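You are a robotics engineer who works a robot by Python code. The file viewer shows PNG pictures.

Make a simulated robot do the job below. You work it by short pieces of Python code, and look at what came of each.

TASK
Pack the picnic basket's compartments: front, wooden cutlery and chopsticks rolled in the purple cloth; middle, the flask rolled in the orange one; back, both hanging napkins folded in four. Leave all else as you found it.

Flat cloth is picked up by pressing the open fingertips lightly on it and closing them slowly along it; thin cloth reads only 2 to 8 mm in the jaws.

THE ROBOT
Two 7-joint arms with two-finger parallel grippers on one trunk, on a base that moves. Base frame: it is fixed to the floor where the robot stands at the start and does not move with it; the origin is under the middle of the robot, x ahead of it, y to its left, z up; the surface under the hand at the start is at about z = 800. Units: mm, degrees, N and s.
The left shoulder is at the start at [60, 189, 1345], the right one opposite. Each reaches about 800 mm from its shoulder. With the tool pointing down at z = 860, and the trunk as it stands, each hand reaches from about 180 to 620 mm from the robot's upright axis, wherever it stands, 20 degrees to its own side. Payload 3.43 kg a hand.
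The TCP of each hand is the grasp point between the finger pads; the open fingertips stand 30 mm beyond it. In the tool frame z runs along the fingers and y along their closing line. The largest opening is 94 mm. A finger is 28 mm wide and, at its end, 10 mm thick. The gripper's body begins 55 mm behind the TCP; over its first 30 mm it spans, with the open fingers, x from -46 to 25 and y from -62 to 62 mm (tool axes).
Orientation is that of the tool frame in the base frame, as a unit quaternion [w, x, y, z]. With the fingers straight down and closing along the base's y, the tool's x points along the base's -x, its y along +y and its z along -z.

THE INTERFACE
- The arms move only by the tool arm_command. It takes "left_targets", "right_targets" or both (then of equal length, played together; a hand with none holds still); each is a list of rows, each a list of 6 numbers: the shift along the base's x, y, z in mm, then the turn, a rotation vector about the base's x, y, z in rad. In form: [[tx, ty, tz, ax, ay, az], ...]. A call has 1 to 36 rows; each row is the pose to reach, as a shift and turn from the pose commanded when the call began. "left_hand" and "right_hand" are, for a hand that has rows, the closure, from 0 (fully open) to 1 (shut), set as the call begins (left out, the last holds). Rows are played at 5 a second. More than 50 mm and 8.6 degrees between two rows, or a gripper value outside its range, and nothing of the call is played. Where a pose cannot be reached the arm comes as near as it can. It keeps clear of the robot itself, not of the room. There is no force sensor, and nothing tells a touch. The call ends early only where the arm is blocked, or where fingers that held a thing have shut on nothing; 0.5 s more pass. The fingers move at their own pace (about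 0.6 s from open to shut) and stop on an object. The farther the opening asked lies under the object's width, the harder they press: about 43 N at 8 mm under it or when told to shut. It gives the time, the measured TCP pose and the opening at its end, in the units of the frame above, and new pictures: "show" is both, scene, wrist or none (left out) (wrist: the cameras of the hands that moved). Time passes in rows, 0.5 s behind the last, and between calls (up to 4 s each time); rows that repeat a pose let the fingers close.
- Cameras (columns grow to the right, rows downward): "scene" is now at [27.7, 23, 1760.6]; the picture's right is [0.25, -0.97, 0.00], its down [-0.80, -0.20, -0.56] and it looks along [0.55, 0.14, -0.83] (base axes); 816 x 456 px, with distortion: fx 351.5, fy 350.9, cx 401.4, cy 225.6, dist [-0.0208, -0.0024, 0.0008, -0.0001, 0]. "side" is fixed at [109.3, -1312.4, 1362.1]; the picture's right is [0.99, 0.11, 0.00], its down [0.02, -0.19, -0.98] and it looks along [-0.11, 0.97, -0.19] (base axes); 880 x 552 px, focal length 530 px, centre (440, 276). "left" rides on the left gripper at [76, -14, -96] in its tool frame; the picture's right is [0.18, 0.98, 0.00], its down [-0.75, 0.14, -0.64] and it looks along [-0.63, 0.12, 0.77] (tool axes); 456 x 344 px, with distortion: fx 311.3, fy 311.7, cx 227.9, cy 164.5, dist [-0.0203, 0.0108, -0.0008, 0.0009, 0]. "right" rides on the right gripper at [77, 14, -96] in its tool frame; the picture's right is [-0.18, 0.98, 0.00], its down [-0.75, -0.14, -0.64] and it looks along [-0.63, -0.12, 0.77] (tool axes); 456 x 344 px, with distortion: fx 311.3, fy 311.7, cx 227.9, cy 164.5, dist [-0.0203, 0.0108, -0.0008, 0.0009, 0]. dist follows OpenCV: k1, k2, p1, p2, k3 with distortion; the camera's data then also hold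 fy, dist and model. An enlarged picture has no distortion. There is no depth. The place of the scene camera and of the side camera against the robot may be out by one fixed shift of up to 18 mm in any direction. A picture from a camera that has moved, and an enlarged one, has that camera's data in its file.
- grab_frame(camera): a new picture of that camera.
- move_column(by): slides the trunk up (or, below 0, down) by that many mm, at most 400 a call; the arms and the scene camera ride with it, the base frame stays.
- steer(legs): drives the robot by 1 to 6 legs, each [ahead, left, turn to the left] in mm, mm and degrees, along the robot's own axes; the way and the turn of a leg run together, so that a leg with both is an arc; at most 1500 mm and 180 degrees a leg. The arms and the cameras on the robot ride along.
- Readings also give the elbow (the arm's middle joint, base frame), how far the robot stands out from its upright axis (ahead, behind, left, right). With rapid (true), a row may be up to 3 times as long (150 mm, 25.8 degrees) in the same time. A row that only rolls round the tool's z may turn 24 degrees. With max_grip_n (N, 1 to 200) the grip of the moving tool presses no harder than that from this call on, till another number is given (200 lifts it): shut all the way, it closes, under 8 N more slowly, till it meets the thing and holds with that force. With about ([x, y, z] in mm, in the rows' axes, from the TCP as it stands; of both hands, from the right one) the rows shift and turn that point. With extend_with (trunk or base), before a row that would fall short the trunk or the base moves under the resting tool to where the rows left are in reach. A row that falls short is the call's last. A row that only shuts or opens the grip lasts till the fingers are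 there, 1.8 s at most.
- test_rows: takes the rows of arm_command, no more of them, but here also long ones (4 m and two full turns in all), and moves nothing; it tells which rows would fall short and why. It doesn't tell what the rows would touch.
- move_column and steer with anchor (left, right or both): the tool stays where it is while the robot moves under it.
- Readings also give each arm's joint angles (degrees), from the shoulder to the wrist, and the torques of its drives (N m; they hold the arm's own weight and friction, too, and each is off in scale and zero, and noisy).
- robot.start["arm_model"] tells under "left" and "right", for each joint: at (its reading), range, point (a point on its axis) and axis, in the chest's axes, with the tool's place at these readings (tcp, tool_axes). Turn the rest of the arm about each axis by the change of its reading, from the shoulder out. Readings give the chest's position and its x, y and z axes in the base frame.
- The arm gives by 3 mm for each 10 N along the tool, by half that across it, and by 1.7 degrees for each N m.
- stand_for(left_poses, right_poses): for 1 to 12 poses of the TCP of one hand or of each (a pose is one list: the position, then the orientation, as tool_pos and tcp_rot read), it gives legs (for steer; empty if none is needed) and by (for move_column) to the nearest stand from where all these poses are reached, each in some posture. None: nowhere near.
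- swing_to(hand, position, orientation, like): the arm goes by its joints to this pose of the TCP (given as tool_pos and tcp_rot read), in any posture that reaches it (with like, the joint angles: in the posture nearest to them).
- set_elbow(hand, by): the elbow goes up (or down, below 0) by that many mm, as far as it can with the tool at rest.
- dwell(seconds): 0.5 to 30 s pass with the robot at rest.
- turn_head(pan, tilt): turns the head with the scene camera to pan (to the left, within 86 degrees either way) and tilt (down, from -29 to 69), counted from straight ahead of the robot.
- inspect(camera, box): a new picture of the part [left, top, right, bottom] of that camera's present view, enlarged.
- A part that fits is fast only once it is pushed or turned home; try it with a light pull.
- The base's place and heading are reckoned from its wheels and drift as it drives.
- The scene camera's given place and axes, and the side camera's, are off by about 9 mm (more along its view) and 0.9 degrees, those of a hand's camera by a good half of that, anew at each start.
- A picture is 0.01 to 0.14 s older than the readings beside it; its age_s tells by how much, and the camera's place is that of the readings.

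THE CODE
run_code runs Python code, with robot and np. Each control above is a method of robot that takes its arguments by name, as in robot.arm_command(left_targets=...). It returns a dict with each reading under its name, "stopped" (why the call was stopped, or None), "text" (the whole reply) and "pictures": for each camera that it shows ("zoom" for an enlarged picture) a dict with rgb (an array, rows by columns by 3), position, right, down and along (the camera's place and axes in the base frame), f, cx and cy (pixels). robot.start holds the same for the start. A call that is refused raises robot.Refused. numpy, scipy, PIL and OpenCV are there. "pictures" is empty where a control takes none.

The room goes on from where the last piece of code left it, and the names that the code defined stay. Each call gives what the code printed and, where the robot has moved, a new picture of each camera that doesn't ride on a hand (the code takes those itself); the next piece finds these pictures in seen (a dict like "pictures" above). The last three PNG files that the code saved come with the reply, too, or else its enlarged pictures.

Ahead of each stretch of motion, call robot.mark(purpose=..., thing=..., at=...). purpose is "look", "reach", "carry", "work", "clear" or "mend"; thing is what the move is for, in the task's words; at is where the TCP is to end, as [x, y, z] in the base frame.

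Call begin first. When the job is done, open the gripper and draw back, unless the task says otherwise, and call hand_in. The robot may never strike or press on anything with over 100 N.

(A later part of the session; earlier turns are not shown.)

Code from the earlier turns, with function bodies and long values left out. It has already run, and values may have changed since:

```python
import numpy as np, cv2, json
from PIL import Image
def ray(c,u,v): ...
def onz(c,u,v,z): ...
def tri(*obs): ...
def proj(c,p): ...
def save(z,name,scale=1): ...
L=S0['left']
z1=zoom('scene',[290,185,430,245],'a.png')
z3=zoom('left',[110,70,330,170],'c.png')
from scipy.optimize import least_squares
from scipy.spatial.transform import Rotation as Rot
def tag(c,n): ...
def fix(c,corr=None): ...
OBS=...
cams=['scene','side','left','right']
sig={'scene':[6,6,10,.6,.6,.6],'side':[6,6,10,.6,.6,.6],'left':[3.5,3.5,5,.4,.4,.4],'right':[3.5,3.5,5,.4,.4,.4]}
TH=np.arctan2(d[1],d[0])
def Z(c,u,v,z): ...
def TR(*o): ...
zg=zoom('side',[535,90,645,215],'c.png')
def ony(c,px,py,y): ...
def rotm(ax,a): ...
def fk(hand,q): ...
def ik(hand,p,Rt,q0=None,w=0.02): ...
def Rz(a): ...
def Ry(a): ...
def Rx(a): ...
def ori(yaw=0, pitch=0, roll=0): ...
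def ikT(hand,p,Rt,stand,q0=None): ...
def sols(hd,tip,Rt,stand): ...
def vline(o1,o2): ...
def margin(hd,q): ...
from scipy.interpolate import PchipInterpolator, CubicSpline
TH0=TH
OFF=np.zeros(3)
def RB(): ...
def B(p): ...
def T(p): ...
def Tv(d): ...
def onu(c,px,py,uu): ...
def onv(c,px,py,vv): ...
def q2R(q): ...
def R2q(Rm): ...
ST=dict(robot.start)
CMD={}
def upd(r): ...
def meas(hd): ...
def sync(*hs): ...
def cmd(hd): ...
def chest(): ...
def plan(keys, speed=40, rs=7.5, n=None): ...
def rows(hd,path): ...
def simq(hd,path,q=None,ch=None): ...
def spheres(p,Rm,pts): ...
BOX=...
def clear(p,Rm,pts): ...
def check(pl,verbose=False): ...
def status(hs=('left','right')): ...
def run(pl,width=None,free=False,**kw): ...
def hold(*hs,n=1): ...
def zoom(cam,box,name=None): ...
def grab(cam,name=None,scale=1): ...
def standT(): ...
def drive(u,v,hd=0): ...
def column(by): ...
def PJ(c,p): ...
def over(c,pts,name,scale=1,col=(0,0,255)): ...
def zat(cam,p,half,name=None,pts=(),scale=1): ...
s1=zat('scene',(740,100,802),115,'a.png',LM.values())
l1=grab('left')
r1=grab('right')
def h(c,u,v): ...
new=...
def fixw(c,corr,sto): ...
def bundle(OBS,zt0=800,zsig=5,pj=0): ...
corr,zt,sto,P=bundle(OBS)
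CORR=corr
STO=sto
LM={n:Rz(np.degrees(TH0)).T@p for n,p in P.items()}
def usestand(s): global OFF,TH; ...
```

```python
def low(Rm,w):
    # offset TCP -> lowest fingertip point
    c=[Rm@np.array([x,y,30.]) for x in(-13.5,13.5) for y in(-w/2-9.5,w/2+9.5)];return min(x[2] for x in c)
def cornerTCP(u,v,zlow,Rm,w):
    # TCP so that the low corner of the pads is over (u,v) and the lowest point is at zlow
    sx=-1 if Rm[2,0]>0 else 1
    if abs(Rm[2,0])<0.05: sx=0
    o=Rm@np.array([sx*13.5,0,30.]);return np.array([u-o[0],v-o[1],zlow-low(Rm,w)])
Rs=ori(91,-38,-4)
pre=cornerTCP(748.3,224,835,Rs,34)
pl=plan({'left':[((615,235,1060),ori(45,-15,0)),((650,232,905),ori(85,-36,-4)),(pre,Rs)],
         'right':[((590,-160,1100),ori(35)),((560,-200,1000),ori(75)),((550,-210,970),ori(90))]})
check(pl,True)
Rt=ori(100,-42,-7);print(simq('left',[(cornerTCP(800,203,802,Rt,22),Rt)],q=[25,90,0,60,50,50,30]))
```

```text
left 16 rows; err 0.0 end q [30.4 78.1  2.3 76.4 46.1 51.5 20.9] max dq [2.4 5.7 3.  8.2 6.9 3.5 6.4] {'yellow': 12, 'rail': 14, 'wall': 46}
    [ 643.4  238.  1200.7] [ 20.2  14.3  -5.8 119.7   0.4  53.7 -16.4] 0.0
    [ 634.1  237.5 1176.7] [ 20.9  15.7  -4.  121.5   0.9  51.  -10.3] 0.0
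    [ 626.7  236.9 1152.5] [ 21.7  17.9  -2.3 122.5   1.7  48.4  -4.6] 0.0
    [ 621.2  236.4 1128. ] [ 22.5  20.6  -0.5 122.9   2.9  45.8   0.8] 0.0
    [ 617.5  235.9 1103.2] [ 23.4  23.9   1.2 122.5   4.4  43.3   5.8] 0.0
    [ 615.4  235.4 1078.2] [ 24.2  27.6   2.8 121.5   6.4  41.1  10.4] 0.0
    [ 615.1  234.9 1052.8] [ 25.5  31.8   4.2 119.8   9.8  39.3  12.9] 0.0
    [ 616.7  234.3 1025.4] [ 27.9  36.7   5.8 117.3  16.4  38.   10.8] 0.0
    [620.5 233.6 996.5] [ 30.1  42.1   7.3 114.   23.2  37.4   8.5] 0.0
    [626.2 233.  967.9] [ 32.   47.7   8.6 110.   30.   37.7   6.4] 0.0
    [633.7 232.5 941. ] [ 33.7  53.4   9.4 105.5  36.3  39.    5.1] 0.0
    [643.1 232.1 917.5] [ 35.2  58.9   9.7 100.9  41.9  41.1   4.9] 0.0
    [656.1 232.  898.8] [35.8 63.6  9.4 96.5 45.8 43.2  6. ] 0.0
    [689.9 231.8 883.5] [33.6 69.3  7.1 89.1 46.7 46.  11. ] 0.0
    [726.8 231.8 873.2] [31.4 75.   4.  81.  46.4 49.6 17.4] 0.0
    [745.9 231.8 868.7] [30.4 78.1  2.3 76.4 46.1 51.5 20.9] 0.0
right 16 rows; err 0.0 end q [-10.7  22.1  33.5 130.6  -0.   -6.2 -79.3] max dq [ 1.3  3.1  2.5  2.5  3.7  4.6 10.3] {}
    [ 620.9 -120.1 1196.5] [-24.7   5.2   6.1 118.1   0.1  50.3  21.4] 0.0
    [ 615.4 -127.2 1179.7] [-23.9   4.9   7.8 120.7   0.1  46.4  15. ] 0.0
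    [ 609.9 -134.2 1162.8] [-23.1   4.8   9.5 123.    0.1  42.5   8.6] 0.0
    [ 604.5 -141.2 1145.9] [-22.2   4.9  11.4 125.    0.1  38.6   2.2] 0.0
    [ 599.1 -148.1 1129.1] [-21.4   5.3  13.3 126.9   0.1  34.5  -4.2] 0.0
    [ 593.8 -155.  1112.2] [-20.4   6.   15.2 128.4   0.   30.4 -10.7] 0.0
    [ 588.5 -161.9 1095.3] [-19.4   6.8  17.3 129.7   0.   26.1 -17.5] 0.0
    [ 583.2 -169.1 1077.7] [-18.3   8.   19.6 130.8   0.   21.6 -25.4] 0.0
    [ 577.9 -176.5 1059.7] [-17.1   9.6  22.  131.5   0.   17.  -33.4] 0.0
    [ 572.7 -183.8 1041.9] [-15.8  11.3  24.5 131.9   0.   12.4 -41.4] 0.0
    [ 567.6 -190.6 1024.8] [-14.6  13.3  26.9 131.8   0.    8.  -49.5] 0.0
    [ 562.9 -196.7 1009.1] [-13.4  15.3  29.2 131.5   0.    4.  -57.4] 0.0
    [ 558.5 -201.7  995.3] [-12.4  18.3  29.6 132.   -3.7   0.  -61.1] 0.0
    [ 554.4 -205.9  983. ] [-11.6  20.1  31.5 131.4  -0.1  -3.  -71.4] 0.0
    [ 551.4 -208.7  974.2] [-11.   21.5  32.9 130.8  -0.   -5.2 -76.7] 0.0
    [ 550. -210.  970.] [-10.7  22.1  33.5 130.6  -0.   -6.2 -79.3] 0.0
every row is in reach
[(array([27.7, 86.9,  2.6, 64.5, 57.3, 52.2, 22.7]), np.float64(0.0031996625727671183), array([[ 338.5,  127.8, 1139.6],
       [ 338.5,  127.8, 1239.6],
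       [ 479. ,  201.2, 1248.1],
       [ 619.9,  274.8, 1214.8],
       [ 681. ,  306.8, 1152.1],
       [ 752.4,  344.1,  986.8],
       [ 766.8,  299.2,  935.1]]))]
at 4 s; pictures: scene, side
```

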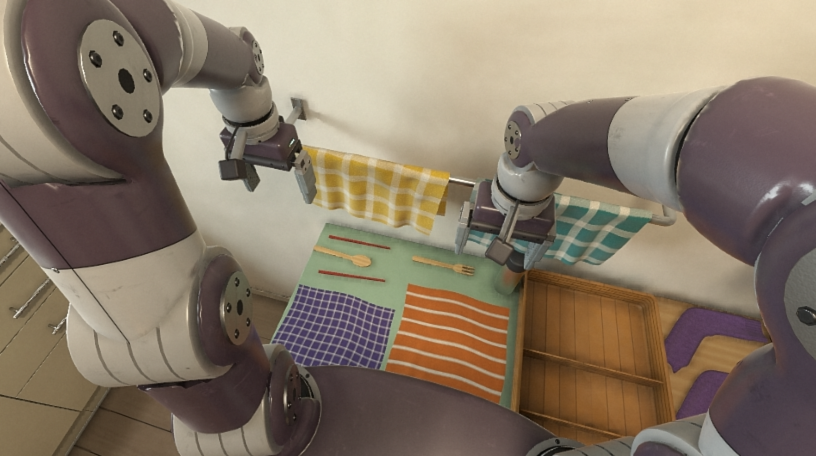

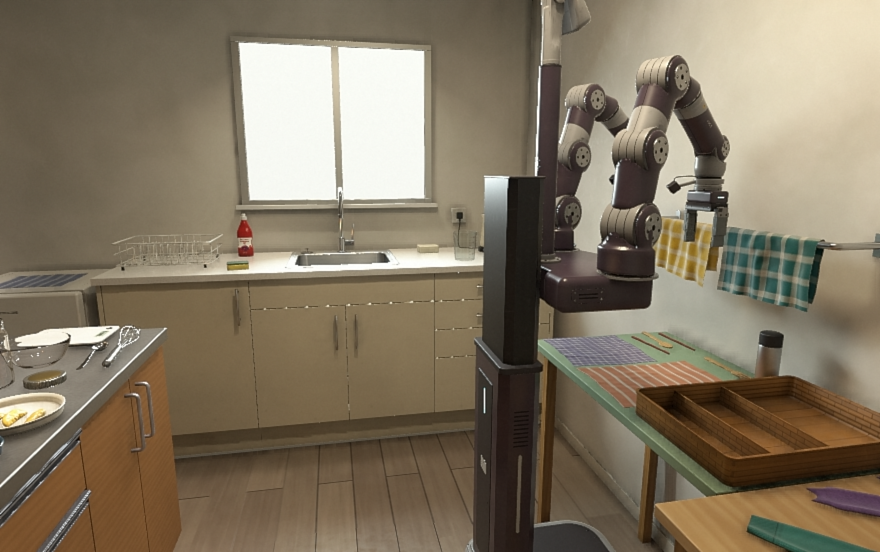

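```python
robot.mark(purpose='reach',thing='wooden spoon',at=B(pre).tolist())
r=run(pl,width={'left':34},free=True)
print(T(ST['left_elbow']))
l2=grab('left');l2['st']=1
p,Rm=meas('left');w=ST['left_width']
tips=[p+Rm@np.array([x,y,30]) for x in(-14,14) for y in(-w/2,w/2)]
over(l2,list(LM.values())+tips,'a.png',2)
zat('side',(730,230,900),90,'b.png',tips)
```

```text
left at [744.9 231.6 868.4] err [-1.  -0.2 -0.3] [ 0.1  0.3 -0.3] w 33.8 q [30.3, 76.3, 5.0, 75.8, 46.0, 51.2, 20.8] tq [-0.5, -13.6, -6.28, -2.29, 0.26, 0.54, -0.1]
right at [ 549.1 -210.2  969.5] err [-0.9 -0.2 -0.5] [-0.1  0.1 -0.1] w 93.9 q [-10.6, 22.2, 33.2, 131.4, 0.3, -6.8, -79.7] tq [-0.11, -8.48, -5.59, -0.26, 0.07, 0.1, -0.04]
[ 612.8  287.7 1267.1]
at 8 s; pictures: scene, side, a.png, b.png
```

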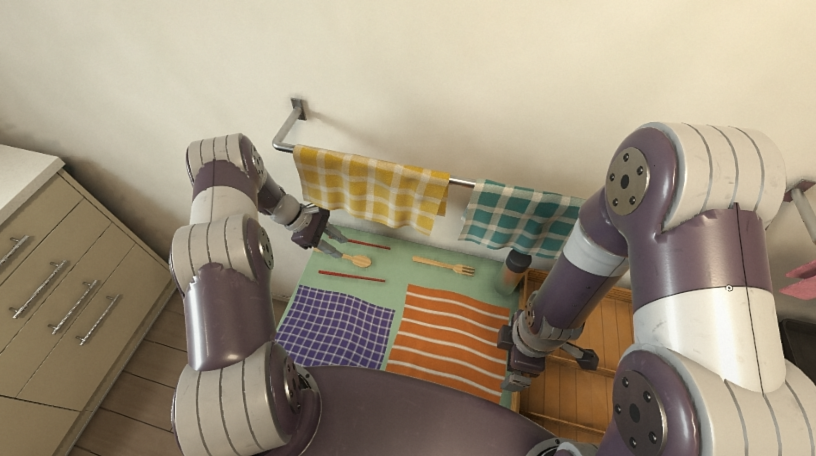

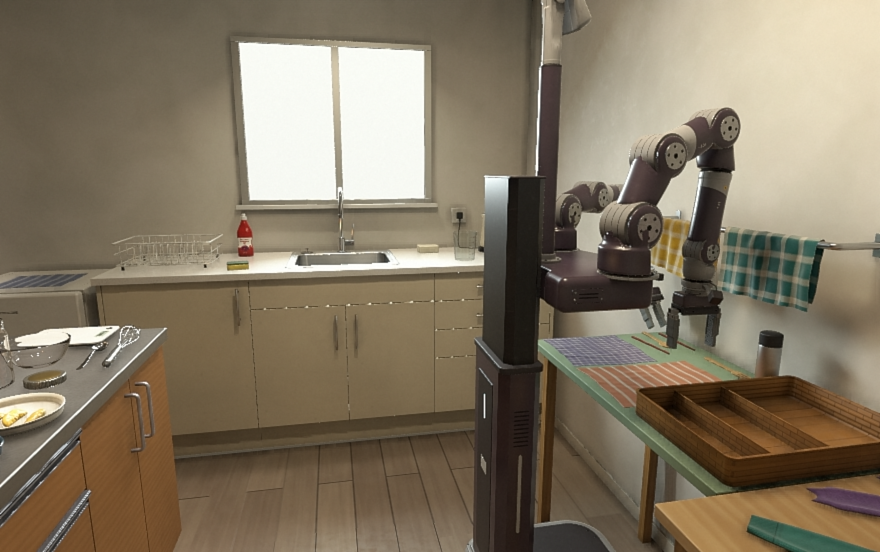

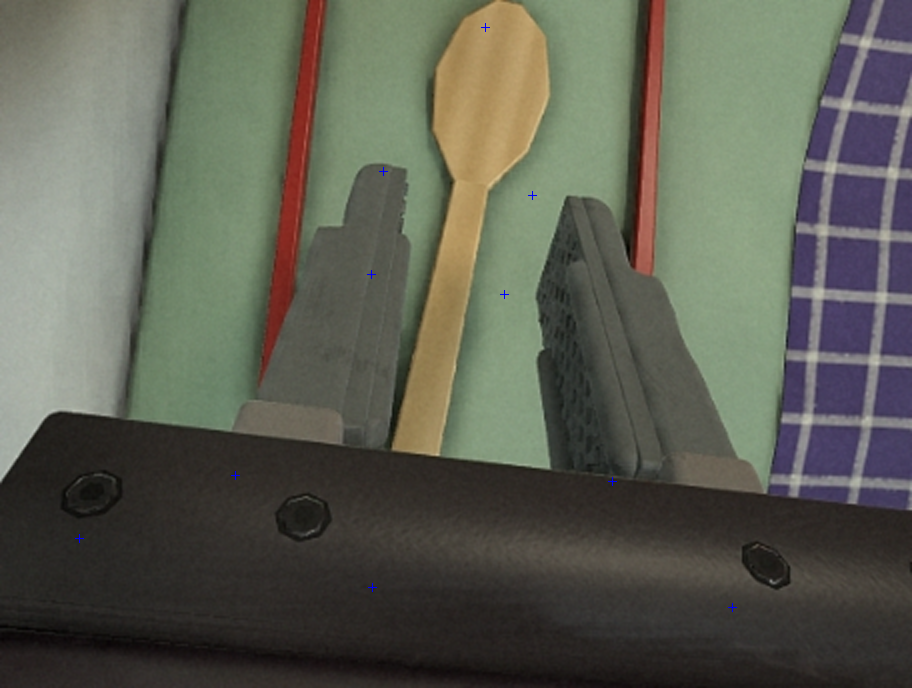

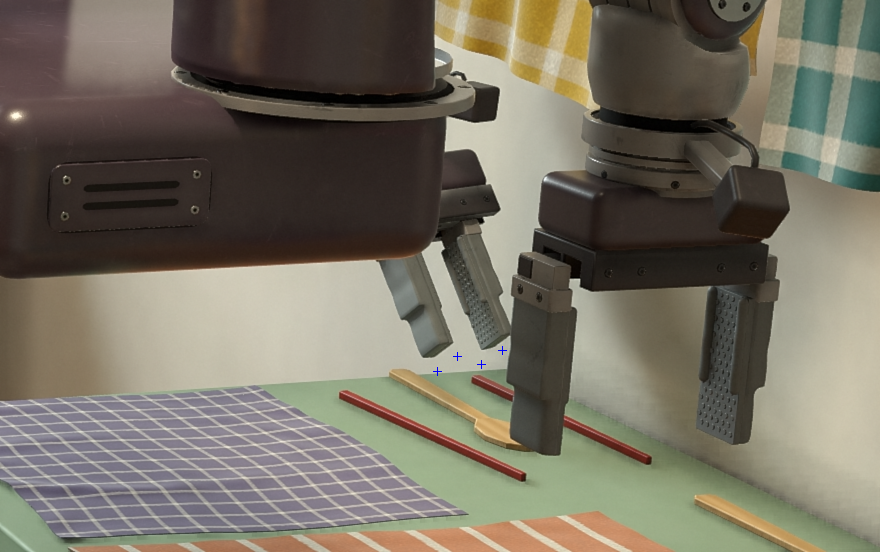

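```python
zl=zoom('left',[150,60,320,188],'t.png');save(zl,'a.png',2);zl['st']=1
zr=zoom('right',[90,60,400,293],'t.png');save(zr,'b.png',2);zr['st']=1
zs2=zat('side',(640,0,870),70,'c.png');zs2['st']=0
POSE1={hd:(np.array(ST[hd+'_tool_pos']),q2R(ST[hd+'_tcp_rot']),ST[hd+'_width']) for hd in('left','right')}
```

```text
at 8 s; pictures: t.png, b.png, c.png
```

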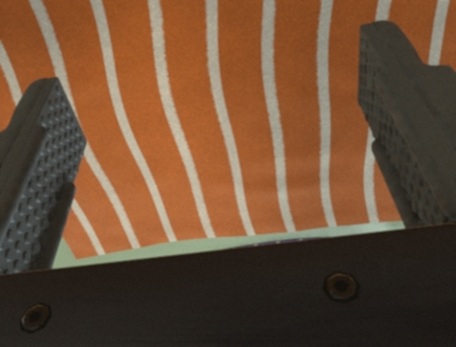

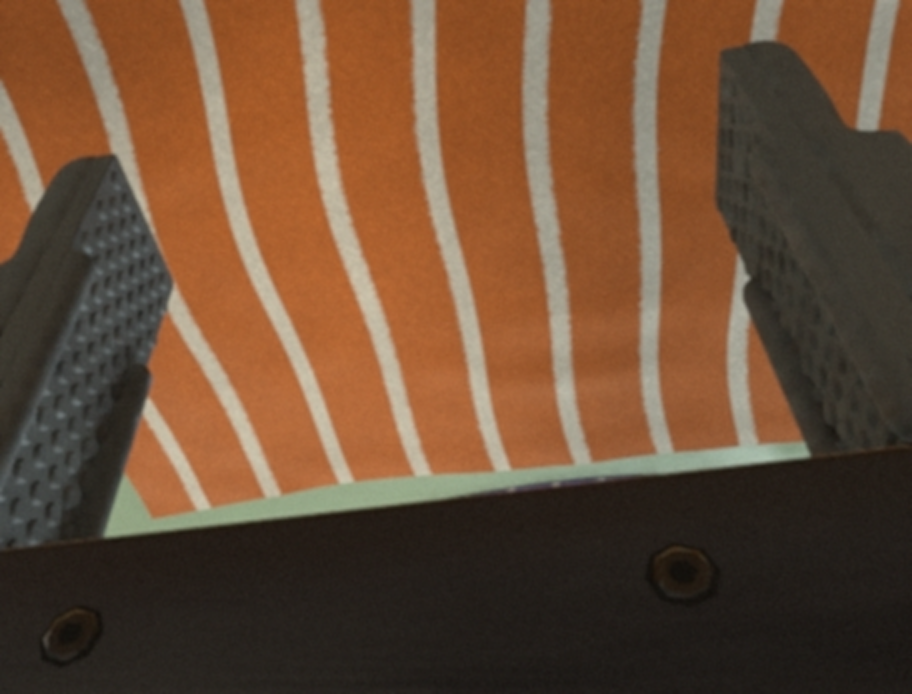

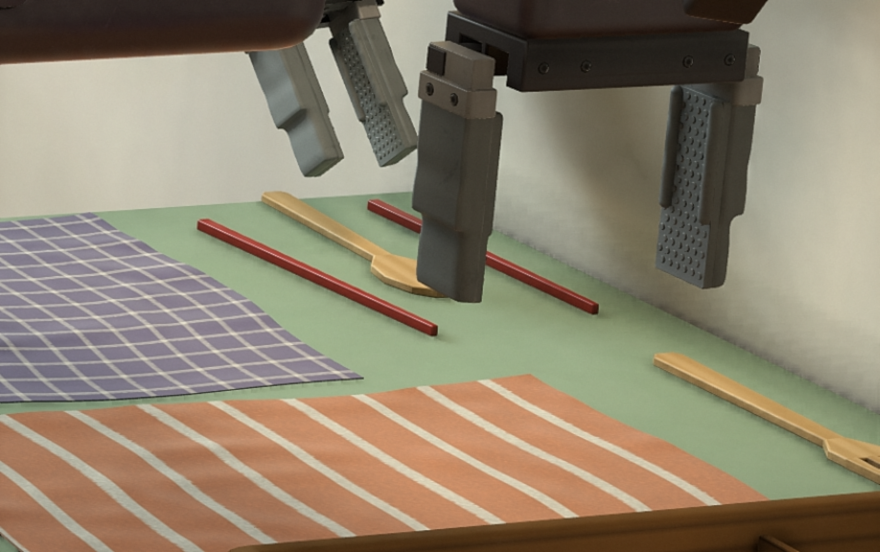

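View /workdir/runs/start0/a.png

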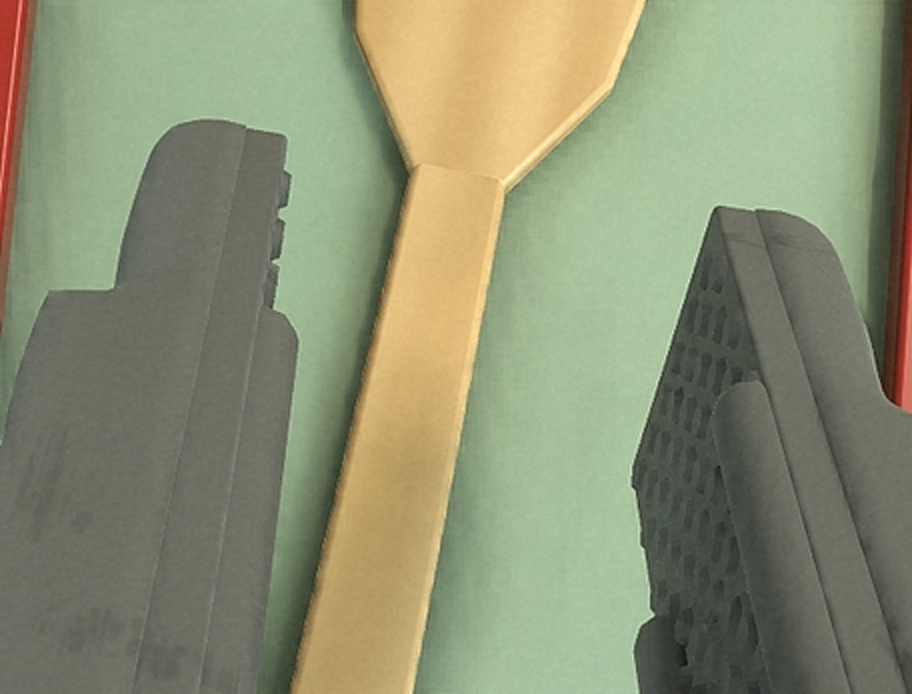

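```python
def toolpt(pose,x,sy): 
    p,Rm,w=pose;return p+Rm@np.array([x*13.7,sy*(w/2+1),29.7])
P0L=(np.array(robot.start['left_tool_pos']),q2R(robot.start['left_tcp_rot']),93.9)
P0R=(np.array(robot.start['right_tool_pos']),q2R(robot.start['right_tcp_rot']),93.9)
HF=[(h(zl,288,135),toolpt(POSE1['left'],1,-1)),(h(zl,717,207),toolpt(POSE1['left'],1,1)),(h(zl,633,477),toolpt(POSE1['left'],-1,1)),
    (h(L,696,217),toolpt(P0L,1,1)),(h(L,651,312),toolpt(P0L,-1,1)),(h(L,264,147),toolpt(P0L,1,-1)),(h(L,267,258),toolpt(P0L,-1,-1)),
    (h(zr,114,156),toolpt(POSE1['right'],1,-1)),(h(zr,173,285),toolpt(POSE1['right'],-1,-1)),(h(zr,721,52),toolpt(POSE1['right'],1,1)),(h(zr,717,205),toolpt(POSE1['right'],-1,1))]
for (c,u,v),p in HF: print(c['cam'],proj(fix(c),p),u,v)
XF=[((zs2,383,167),toolpt(POSE1['left'],-1,-1),1),((zs2,411,147),toolpt(POSE1['left'],1,-1),1),((zs2,658,269),toolpt(POSE1['right'],-1,-1),1),((zs2,702,288),toolpt(POSE1['right'],1,-1),1),
    ((zg,438,502),toolpt(P0R,1,1),0),((zg,389,450),toolpt(P0L,1,1),0)]
XF=XF[:4]
for (c,u,v),p,s in XF: print(c['cam'],proj(fix(c),p),u,v)
OBS['neck']=([h(l2,471,184),h(l1,388,92),(s1,274,184),(z1,222,240),(z3,309,177)],None)
OBS['spR'][0].append(h(l2,505,1))
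def bundle(OBS,zt0=800,zsig=8):
    names=list(OBS);sts=list(STO);n0=25+3*len(sts)
    P0=np.array([tri(*[(fixw(c,CORR,STO),u,v) for c,u,v in OBS[n][0]])[0] for n in names])
    def un(x): return {k:x[6*i:6*i+6] for i,k in enumerate(cams)},x[24],{s:x[25+3*i:28+3*i] for i,s in enumerate(sts)},x[n0:].reshape(-1,3)
    def res(x):
        corr,zt,sto,P=un(x);r=[];cache={}
        for n,p in zip(names,P):
            for c,u,v in OBS[n][0]:
                if id(c) not in cache: cache[id(c)]=fixw(c,corr,sto)
                r+=list((proj(cache[id(c)],p)-[u,v])/(2.0 if c is not l2 else 5))
            if OBS[n][1] is not None: r.append((p[2]-zt-OBS[n][1])/1.0)
        for (c,u,v),p in HF: r+=list((proj(fix(c,corr),p)-[u,v])/(c['f']/311*.7))
        for (c,u,v),p,s in XF:
            if s: p=Rz(sto[s][2])@p+[sto[s][0],sto[s][1],0]
            cc=fixw(c,corr,sto);r+=list((proj(cc,p)-[u,v])*np.linalg.norm(p-cc['position'])/c['f']/3.5)
        for k in cams: r+=list(corr[k]/np.array(sig[k]))
        for s in sts: r+=list(sto[s]/[15,15,1.5])
        r.append((zt-zt0)/zsig)
        return np.array(r)
    s=least_squares(res,np.r_[np.concatenate([CORR[k] for k in cams]),zt0,np.concatenate([STO[s] for s in sts]),P0.ravel()],loss='soft_l1',f_scale=2)
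    corr,zt,sto,P=un(s.x);return corr,zt,sto,dict(zip(names,P))
corr,zt,sto,P=bundle(OBS);CORR=corr;STO=sto
print(zt,{k:v.round(2).tolist() for k,v in sto.items()})
for k in corr: print(k,np.round(corr[k],2).tolist())
LM={n:Rz(np.degrees(TH0)).T@p for n,p in P.items()}
for n,p in P.items(): print(n,LM[n],[round(np.abs(proj(fixw(c,CORR,STO),p)-[u,v]).max(),1).item() for c,u,v in OBS[n][0]])
for (c,u,v),p in HF: print(c['cam'],proj(fix(c),p)-[u,v])
usestand(1);status()
```

```text
left [104.3  71. ] 143.75 67.25
left [315.4 106.1] 358.25 103.25
left [278.2 234.6] 316.25 238.25
left [331.5 110.9] 347.75 108.25
left [311.3 156.4] 325.25 155.75
left [121.8  76.6] 131.75 73.25
left [123.8 129.1] 133.25 128.75
right [58.1 87.3] 56.75 77.75
right [ 86.7 150.3] 86.25 142.25
right [353.9  38.3] 360.25 25.75
right [352.2 111.5] 358.25 102.25
side [381.7 184.8] 383 167
side [407.9 166. ] 411 147
side [666.5 270.3] 658 269
side [715.2 292.6] 702 288
799.6014696821026 {1: [1.29, 0.31, -0.37]}
scene [11.46, -1.58, 21.85, 0.74, 0.23, -0.47]
side [4.41, 5.82, -7.26, -0.21, 0.1, -0.12]
left [-4.45, 0.96, 3.85, 0.27, -0.22, 0.49]
right [0.68, 0.84, -2.74, 0.16, -0.88, -0.35]
pfr [637.3  43.8 801.2] [1.3, 1.6, 2.8, 1.1, 0.2]
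pfl [641.8 302.3 801.5] [1.2, 0.7, 2.5, 1.1]
pnl [377.9 308.1 801.3] [0.5, 0.9]
pnr [374.2  51.5 801.9] [0.6, 0.8]
ofl [715.3  28.9 802. ] [0.9, 1.0, 1.2, 0.5, 0.2, 0.4]
onl [372.4  37.  801.5] [0.2, 0.2]
onr [ 369.8 -224.8  802. ] [1.0, 1.9, 0.8]
c1L [687.8 267.2 805.4] [0.3, 0.6, 0.7, 1.2, 1.0]
c1R [706.   89.6 805.5] [0.6, 0.8, 0.6, 0.7, 0.9, 0.2, 0.6]
c2L [799.5 281.3 805.3] [0.5, 0.7, 0.8, 1.2, 1.1]
c2R [804.3 102.6 805.8] [0.3, 1.4, 0.6, 0.4, 0.8, 0.9, 1.3]
spL [754.9 309.3 804.2] [0.3, 1.2, 0.4, 0.6, 1.2]
spR [746.1 139.3 805.6] [0.9, 1.2, 0.8, 1.2, 0.0, 0.6, 4.0]
fkL [791.7  36.9 804.7] [1.7, 1.1, 0.9, 0.8, 1.0]
fkR [ 792.3 -132.9  804. ] [0.2, 0.8, 0.8, 0.3, 1.5]
tfl [844.7 308.6 799.4] [1.3, 0.1, 1.5, 0.5, 1.9]
tnl [350.  307.6 799.5] [0.1, 0.2]
d1L [ 476.1 -259.   851.3] [0.3, 0.7, 0.1]
d2L [ 600.3 -260.9  851.4] [2.1, 1.1, 1.2]
yfr [ 721.7   -8.9 1033.4] [0.5, 0.9, 1.2, 1.7]
yfl [ 724.5  264.1 1060.7] [0.5, 0.9, 0.9]
ybr [ 742.4  -31.3 1082.9] [0.3, 0.9, 0.7]
tfl2 [ 721.4  -65.9 1041. ] [1.6, 0.3, 1.6]
flasktop [ 768.1 -211.5  957.2] [0.5, 0.7, 1.3, 0.5]
neck [745.9 195.  809.6] [3.8, 1.1, 1.8, 1.0, 1.2]
left [-4.3 -2. ]
left [-1.4 -1.8]
left [-2.3 -3.8]
left [0.8 1.3]
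left [0.7 0.8]
left [0.9 0.9]
left [ 0.3 -0.2]
right [ 0.1 -0.5]
right [0.1 0.4]
right [0.1 0.1]
right [-0.1  0.2]
left at [742.9 230.  868.4] err [0. 0. 0.] [0. 0. 0.] w 33.8 q [30.3, 76.3, 5.0, 75.8, 46.0, 51.2, 20.8] tq [-0.5, -13.6, -6.28, -2.29, 0.26, 0.54, -0.1]
right at [ 546.5 -211.5  969.5] err [0. 0. 0.] [0. 0. 0.] w 93.9 q [-10.6, 22.2, 33.2, 131.4, 0.3, -6.8, -79.7] tq [-0.11, -8.48, -5.59, -0.26, 0.07, 0.1, -0.04]
at 8 s; pictures: none, as the robot has not moved
```

```python
def linedist(p,a,b):
    d=(b-a)[:2];d/=np.linalg.norm(d);return float(d[0]*(p-a)[1]-d[1]*(p-a)[0])
for z in (806,803,800,797):
    print(z,[round(linedist(Z(*h(l2,x,y),z),LM[a+'L'],LM[a+'R']),1) for a,x,y in [('c2',315,2),('c2',290,220),('c1',656,2),('c1',644,268),('sp',471,184),('sp',418,448)]],Z(*h(l2,505,1),z),Z(*h(l2,471,184),z),Z(*h(l2,418,448),z))
```

```text
806 [-5.1, -5.5, -1.8, -2.5, -3.1, -3.4] [744.  138.1 806. ] [745.7 192.  806. ] [749.5 270.7 806. ]
803 [-4.4, -4.8, -2.8, -3.6, -3.2, -3.4] [743.8 136.6 803. ] [745.6 191.4 803. ] [749.5 271.3 803. ]
800 [-3.7, -4.1, -3.8, -4.6, -3.2, -3.5] [743.7 135.1 800. ] [745.5 190.8 800. ] [749.4 272.  800. ]
797 [-3.0, -3.4, -4.9, -5.6, -3.3, -3.6] [743.6 133.6 797. ] [745.4 190.1 797. ] [749.4 272.6 797. ]
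at 8 s; pictures: none, as the robot has not moved
```

```python
Rs=ori(89,-38,-3)
g=cornerTCP(746.8,215,795.5,Rs,34)
robot.mark(purpose='reach',thing='wooden spoon',at=B(g).tolist())
pl=plan({'left':[(g+[0,0,12],Rs),(g,Rs)]},speed=16)
check(pl)
r=run(pl)
l3=grab('left','a.png',2)
zat('side',(747,215,810),45,'b.png')
```

```text
left 4 rows; err 0.0 end q [29.1 84.8  3.6 67.8 44.4 52.4 22.4] max dq [0.6 3.  0.5 2.8 0.6 0.4 0.6] {'yellow': 4, 'rail': 17, 'wall': 44, 'table': 46}
every row is in reach
left at [745.4 223.2 829.2] err [0.2 0.4 0.4] [-0.2 -0.3  0.3] w 33.8 q [29.3, 84.0, 4.3, 68.4, 45.2, 52.0, 21.5] tq [-0.54, -13.73, -6.21, -2.29, 0.29, 0.51, -0.08]
at 10 s; pictures: scene, side, a.png, b.png
```

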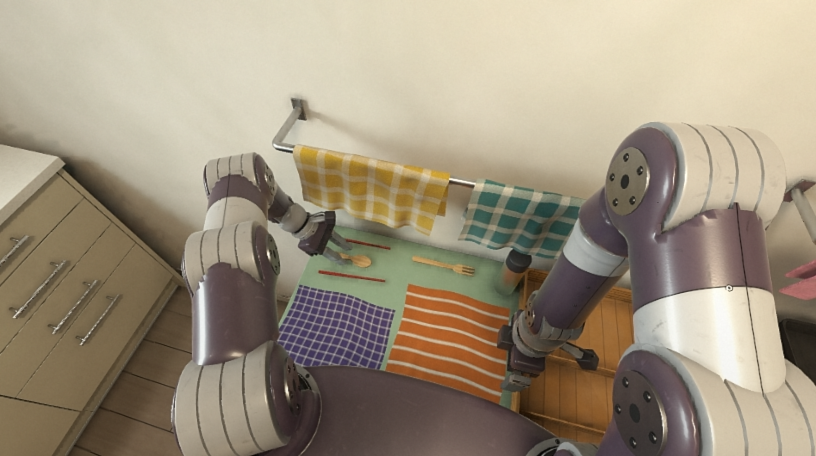

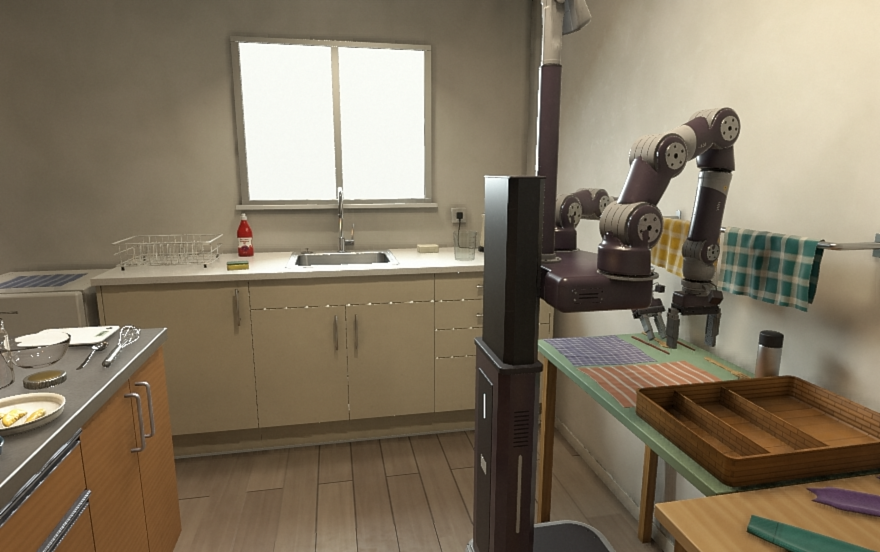

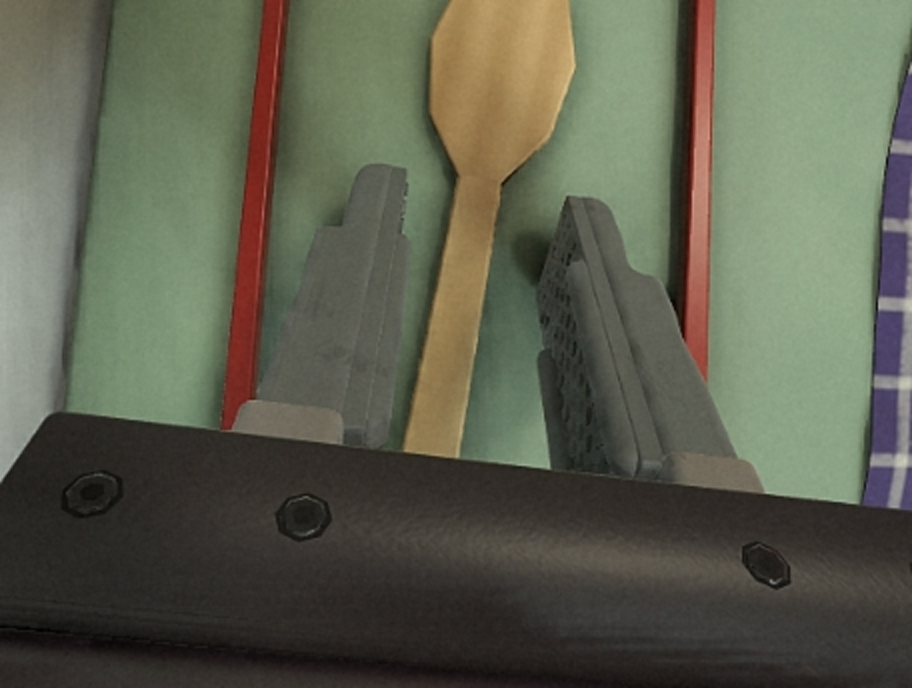

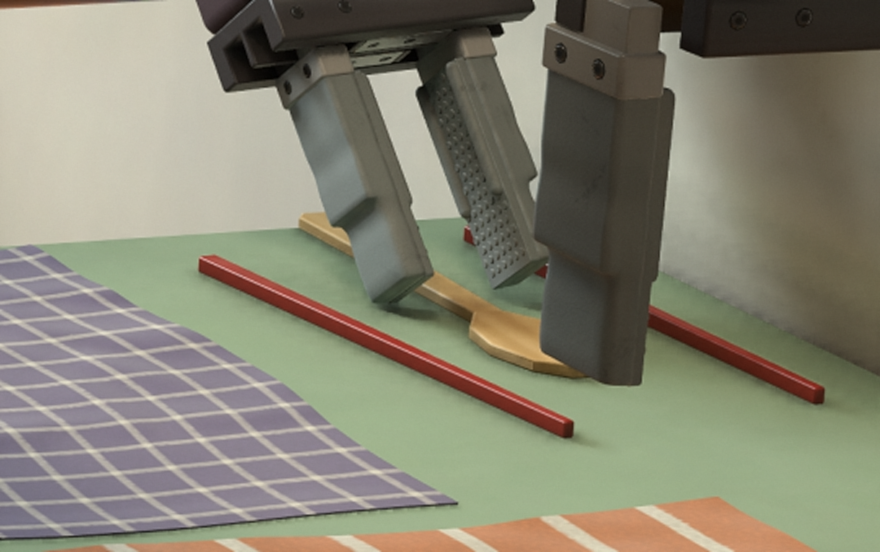

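```python
p,Rm=cmd('left')
r=run({'left':[(p+[0.3,0,-1.8],Rm)]*3},width={'left':0},max_grip_n=25)
l4=grab('left','a.png',2)
zat('side',(747,215,810),45,'b.png')
```

```text
left at [745.4 223.  828.3] err [-0.2  0.2  1.3] [ 0.1 -0.3  0.3] w 11.0 q [29.2, 84.0, 4.3, 68.3, 45.0, 51.7, 21.6] tq [-0.5, -12.13, -5.78, -2.3, 0.22, 0.32, -0.08]
at 11 s; pictures: scene, side, a.png, b.png
```

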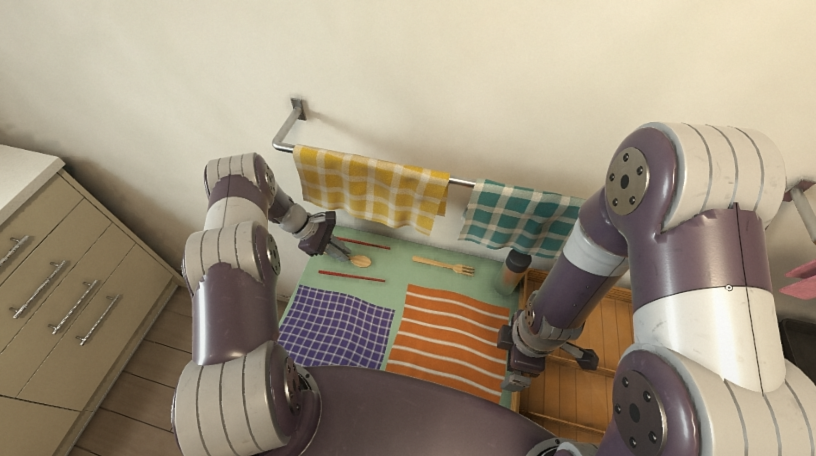

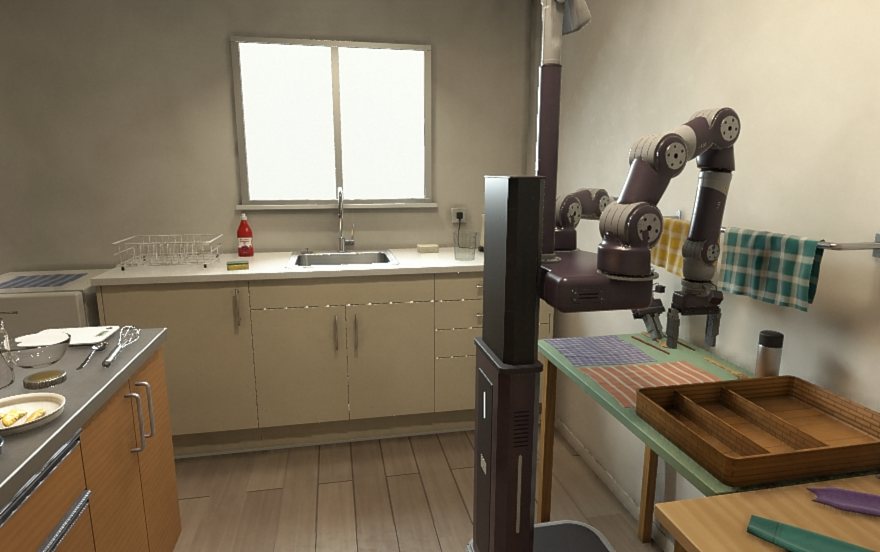

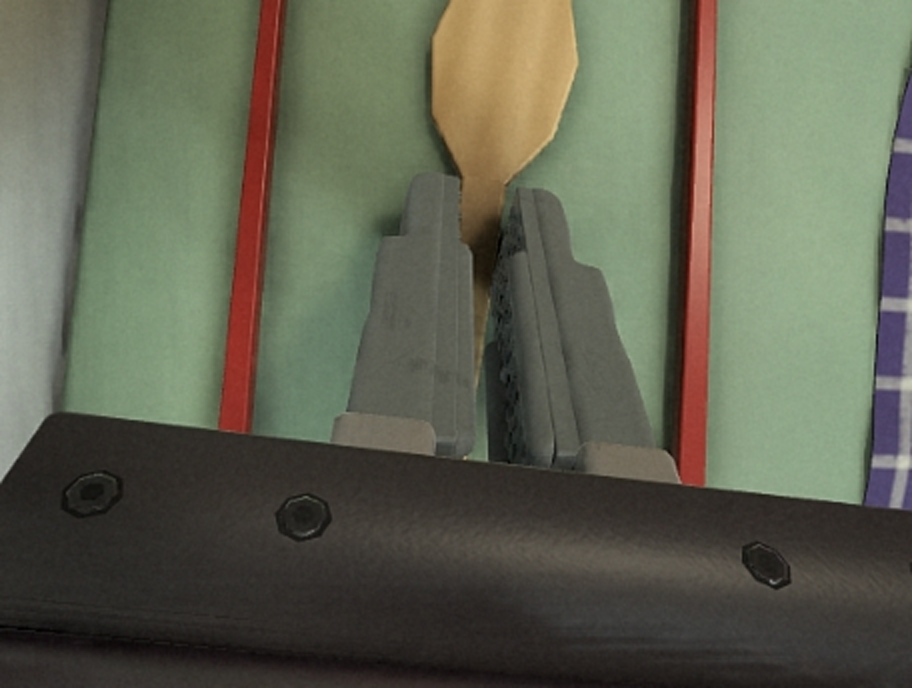

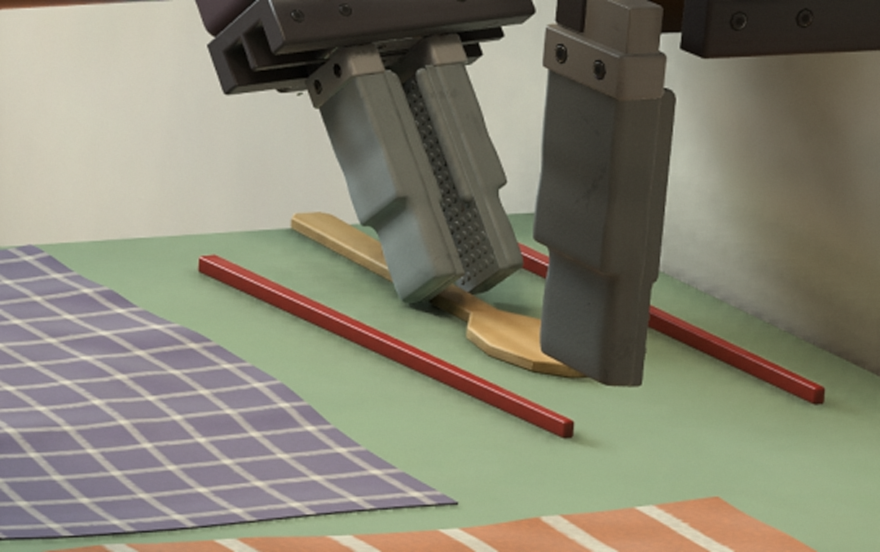

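```python
BOX['yellow']=((718,-31,1033),(750,266,1212));BOX['teal']=((716,-350,1038),(750,-60,1212));BOX['rail']=((722,-420,1193),(850,308,1212));BOX['flask']=((741,-239,800),(795,-184,958));BOX['basket']=((374,-561,800),(814,-245,859));BOX['table']=((350,-556,700),(846,308,797))
p,Rm=cmd('left');Rp=ori(90,-38,-3)
g=cornerTCP(551,164,800,Rp,11)
robot.mark(purpose='carry',thing='wooden spoon',at=B(g).tolist())
pl=plan({'left':[(p+[-4,0,22],Rm),((p+g)/2+[0,0,42],Rp),(g+[4,0,20],Rp),(g,Rp)]},speed=30)
check(pl)
r=run(pl)
l5=grab('left','a.png',2)
zat('scene',(551,170,800),90,'b.png')
```

```text
left 10 rows; err 0.0 end q [ 40.2  62.5  32.3  98.9  71.3  31.7 -26.2] max dq [2.  5.2 5.  7.3 4.9 3.8 8.5] {'yellow': 14, 'rail': 20, 'wall': 46, 'table': 55}
every row is in reach
left at [549.1 171.9 833. ] err [-0.2  0.   0.3] [-0.2 -0.4  0.2] w 11.0 q [40.5, 64.9, 28.3, 101.9, 74.0, 31.5, -29.5] tq [-0.44, -10.15, -3.68, 0.85, -0.01, 0.56, -0.08]
at 13 s; pictures: scene, side, a.png, b.png
```

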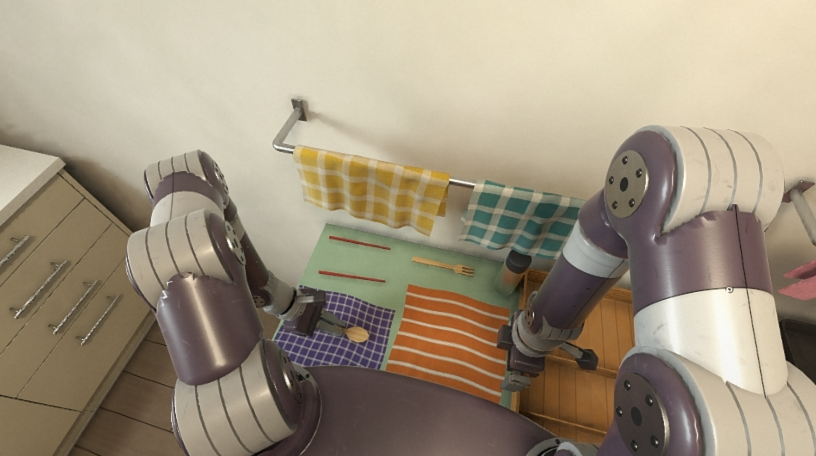

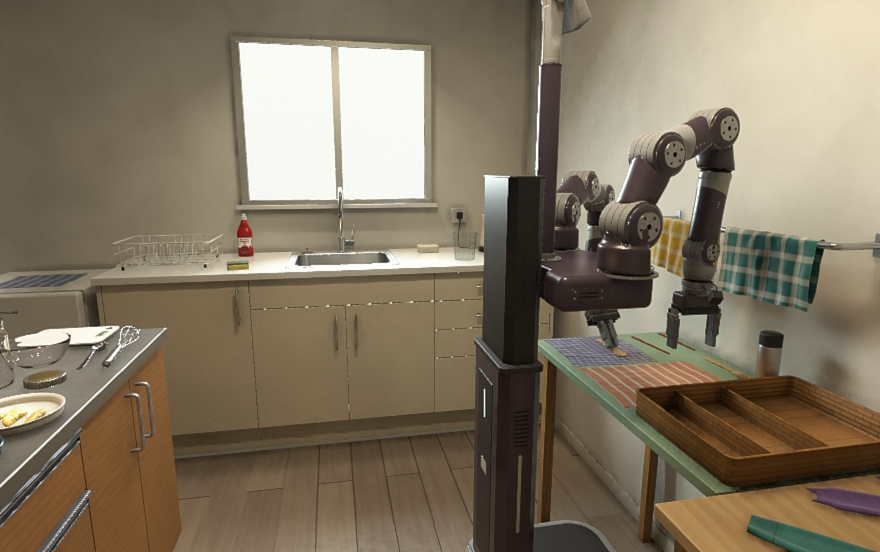

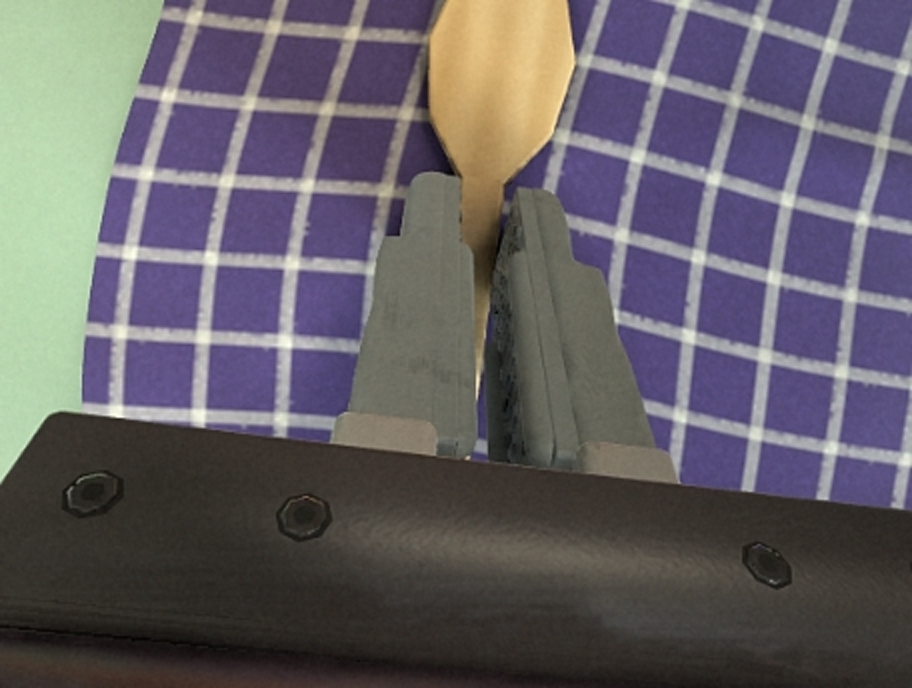

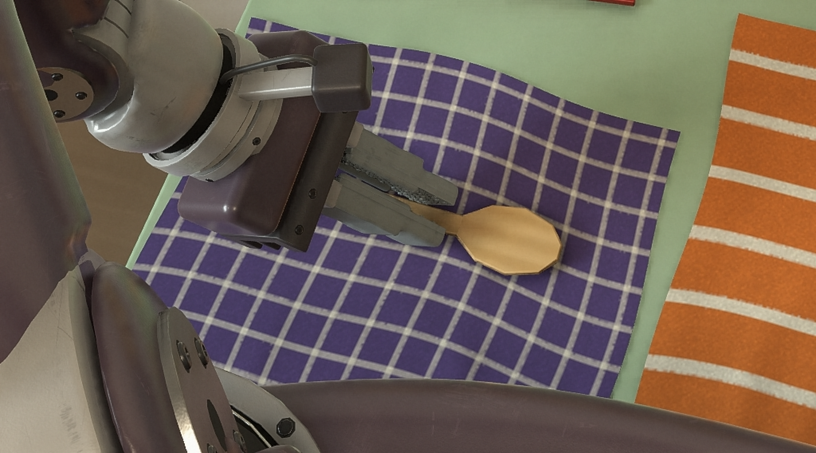

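```python
p,Rm=cmd('left')
for Rf in [ori(95,-50,-5),ori(98,-52,-5),ori(93,-55,-4)]:
    pre=cornerTCP(789,-54,815,Rf,28)
    pl=plan({'left':[(p+[0,6,25],Rm),((640,70,865),Rf),(pre+[-25,5,6],Rf),(pre,Rf)]},speed=38)
    pl['left']=[(p+[0,0,1],Rm)]+pl['left']
    check(pl)
```

```text
left 12 rows; err 0.0 end q [-1.4 81.4  9.3 73.3 87.1 49.  14.5] max dq [7.9 3.9 3.5 5.6 6.5 5.1 7.2] {'yellow': -47, 'teal': 54, 'rail': -2, 'wall': 11, 'table': 54}
every row is in reach
left 12 rows; err 0.0 end q [-0.9 81.2 10.7 74.  91.7 50.3 11.6] max dq [7.6 3.8 3.4 5.5 7.1 5.7 6.8] {'yellow': -42, 'teal': 58, 'rail': 0, 'wall': 15, 'table': 51}
every row is in reach
left 12 rows; err 1.1 end q [  0.5  94.6 -10.9  79.4  83.6  55.   15.8] max dq [7.4 6.  9.4 6.4 4.8 6.2 7.1] {'yellow': -49, 'rail': -1, 'wall': 7, 'table': 46}
every row is in reach
at 13 s; pictures: scene, side
```

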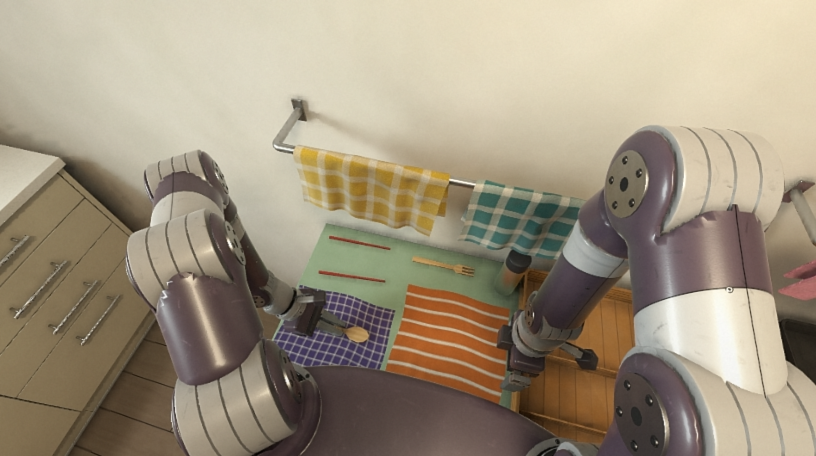

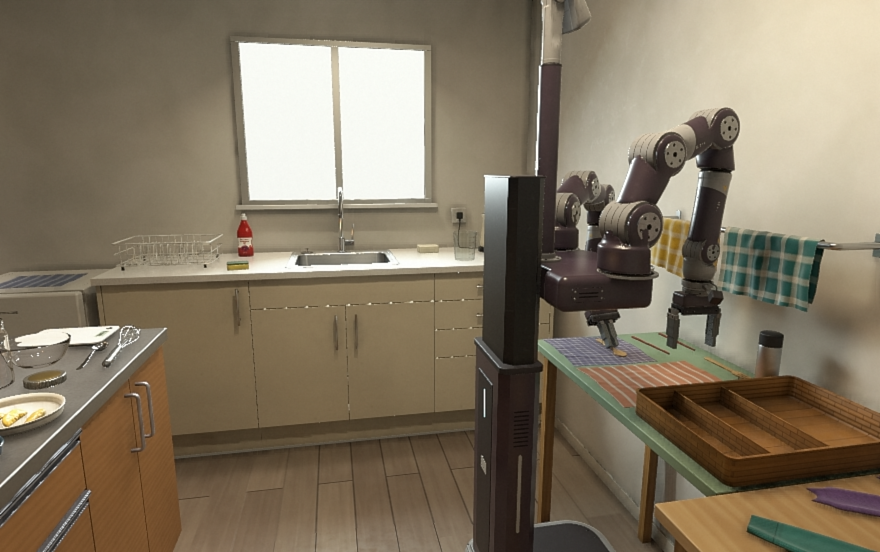

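```python
def spheres(p,Rm,pts):
    S=[(p+Rm@np.array(x,float),r) for x,r in [((0,32,-70),25),((0,-32,-70),25),((-25,0,-78),22),((0,0,-120),36),((0,0,-160),37),((80,0,-98),24)]]
    S+=[(pts[5],39)]+[(pts[5]+(pts[3]-pts[5])*a,35+14*a) for a in (.1,.2,.3,.4,.5,.6,.7,.8,.9,1)]
    return S
p,Rm=cmd('left')
for Rf in [ori(96,-42,-6),ori(99,-45,-6)]:
    pre=cornerTCP(798.5,190,812,Rf,26)
    pl=plan({'left':[(p+[0,5,25],Rm),((700,195,865),Rf),(pre+[-22,2,7],Rf),(pre,Rf)]},speed=38)
    pl['left']=[(p+[0,0,1],Rm)]+pl['left']
    check(pl)
```

```text
left 10 rows; err 0.0 end q [26.1 87.   0.8 64.5 53.8 54.3 24.8] max dq [3.4 5.5 4.3 8.2 3.4 4.  8.7] {'yellow': 0, 'rail': 23, 'wall': 7}
every row is in reach
left 10 rows; err 1.8 end q [ 27.2  93.8 -11.9  72.3  57.8  55.   22.5] max dq [ 3.1  9.  14.9  8.2  3.1  4.6  8.3] {'yellow': 8, 'rail': 28, 'wall': 10}
every row is in reach
at 13 s; pictures: scene, side
```

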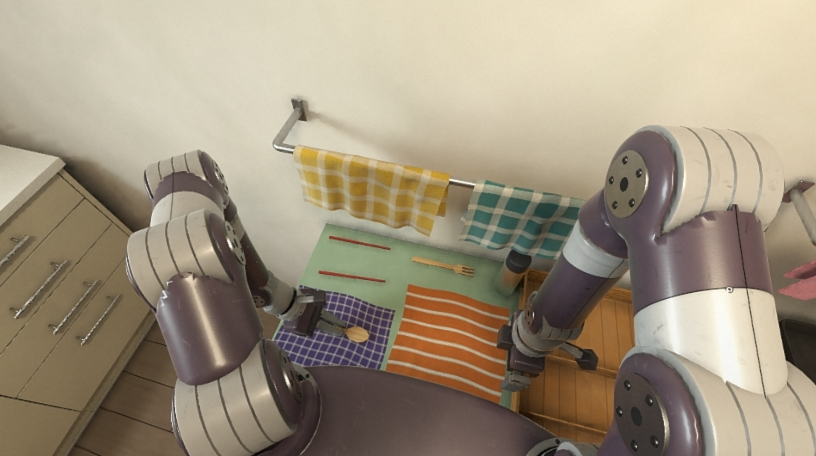

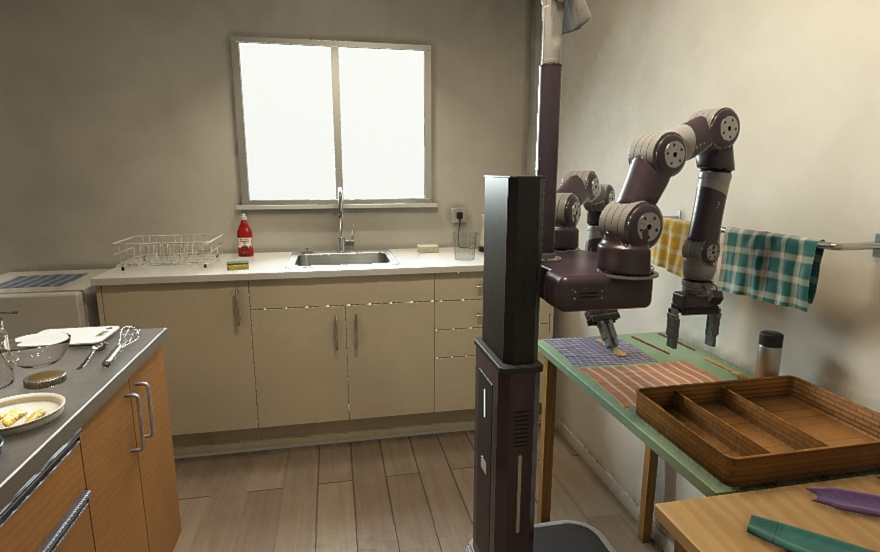

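```python
p,Rm=cmd('left');Rf=ori(101,-43,-7)
pre=cornerTCP(798.3,197,809,Rf,26)
pl=plan({'left':[(p+[0,5,25],Rm),((700,200,862),Rf),(pre+[-22,2,7],Rf),(pre,Rf)]},speed=38)
pl['left']=[(p+[0,0,0.5],Rm)]*2+pl['left']
check(pl)
robot.mark(purpose='reach',thing='far chopstick',at=B(pre).tolist())
r=run(pl,width={'left':26},free=True)
l6=grab('left','a.png',2)
zat('scene',(680,200,830),120,'b.png')
```

```text
left 11 rows; err 0.0 end q [27.6 85.8  2.6 66.8 59.4 52.1 21.4] max dq [3.  5.3 4.  7.8 3.7 3.9 8.2] {'yellow': 11, 'rail': 30, 'wall': 14}
every row is in reach
left at [792.6 206.6 842.6] err [ 0.  -0.1 -0.1] [-0.  -0.   0.3] w 25.8 q [27.7, 84.3, 4.6, 66.7, 60.0, 51.8, 20.8] tq [-0.08, -13.89, -6.34, -2.6, 0.32, 0.56, -0.08]
at 16 s; pictures: scene, side, a.png, b.png
```

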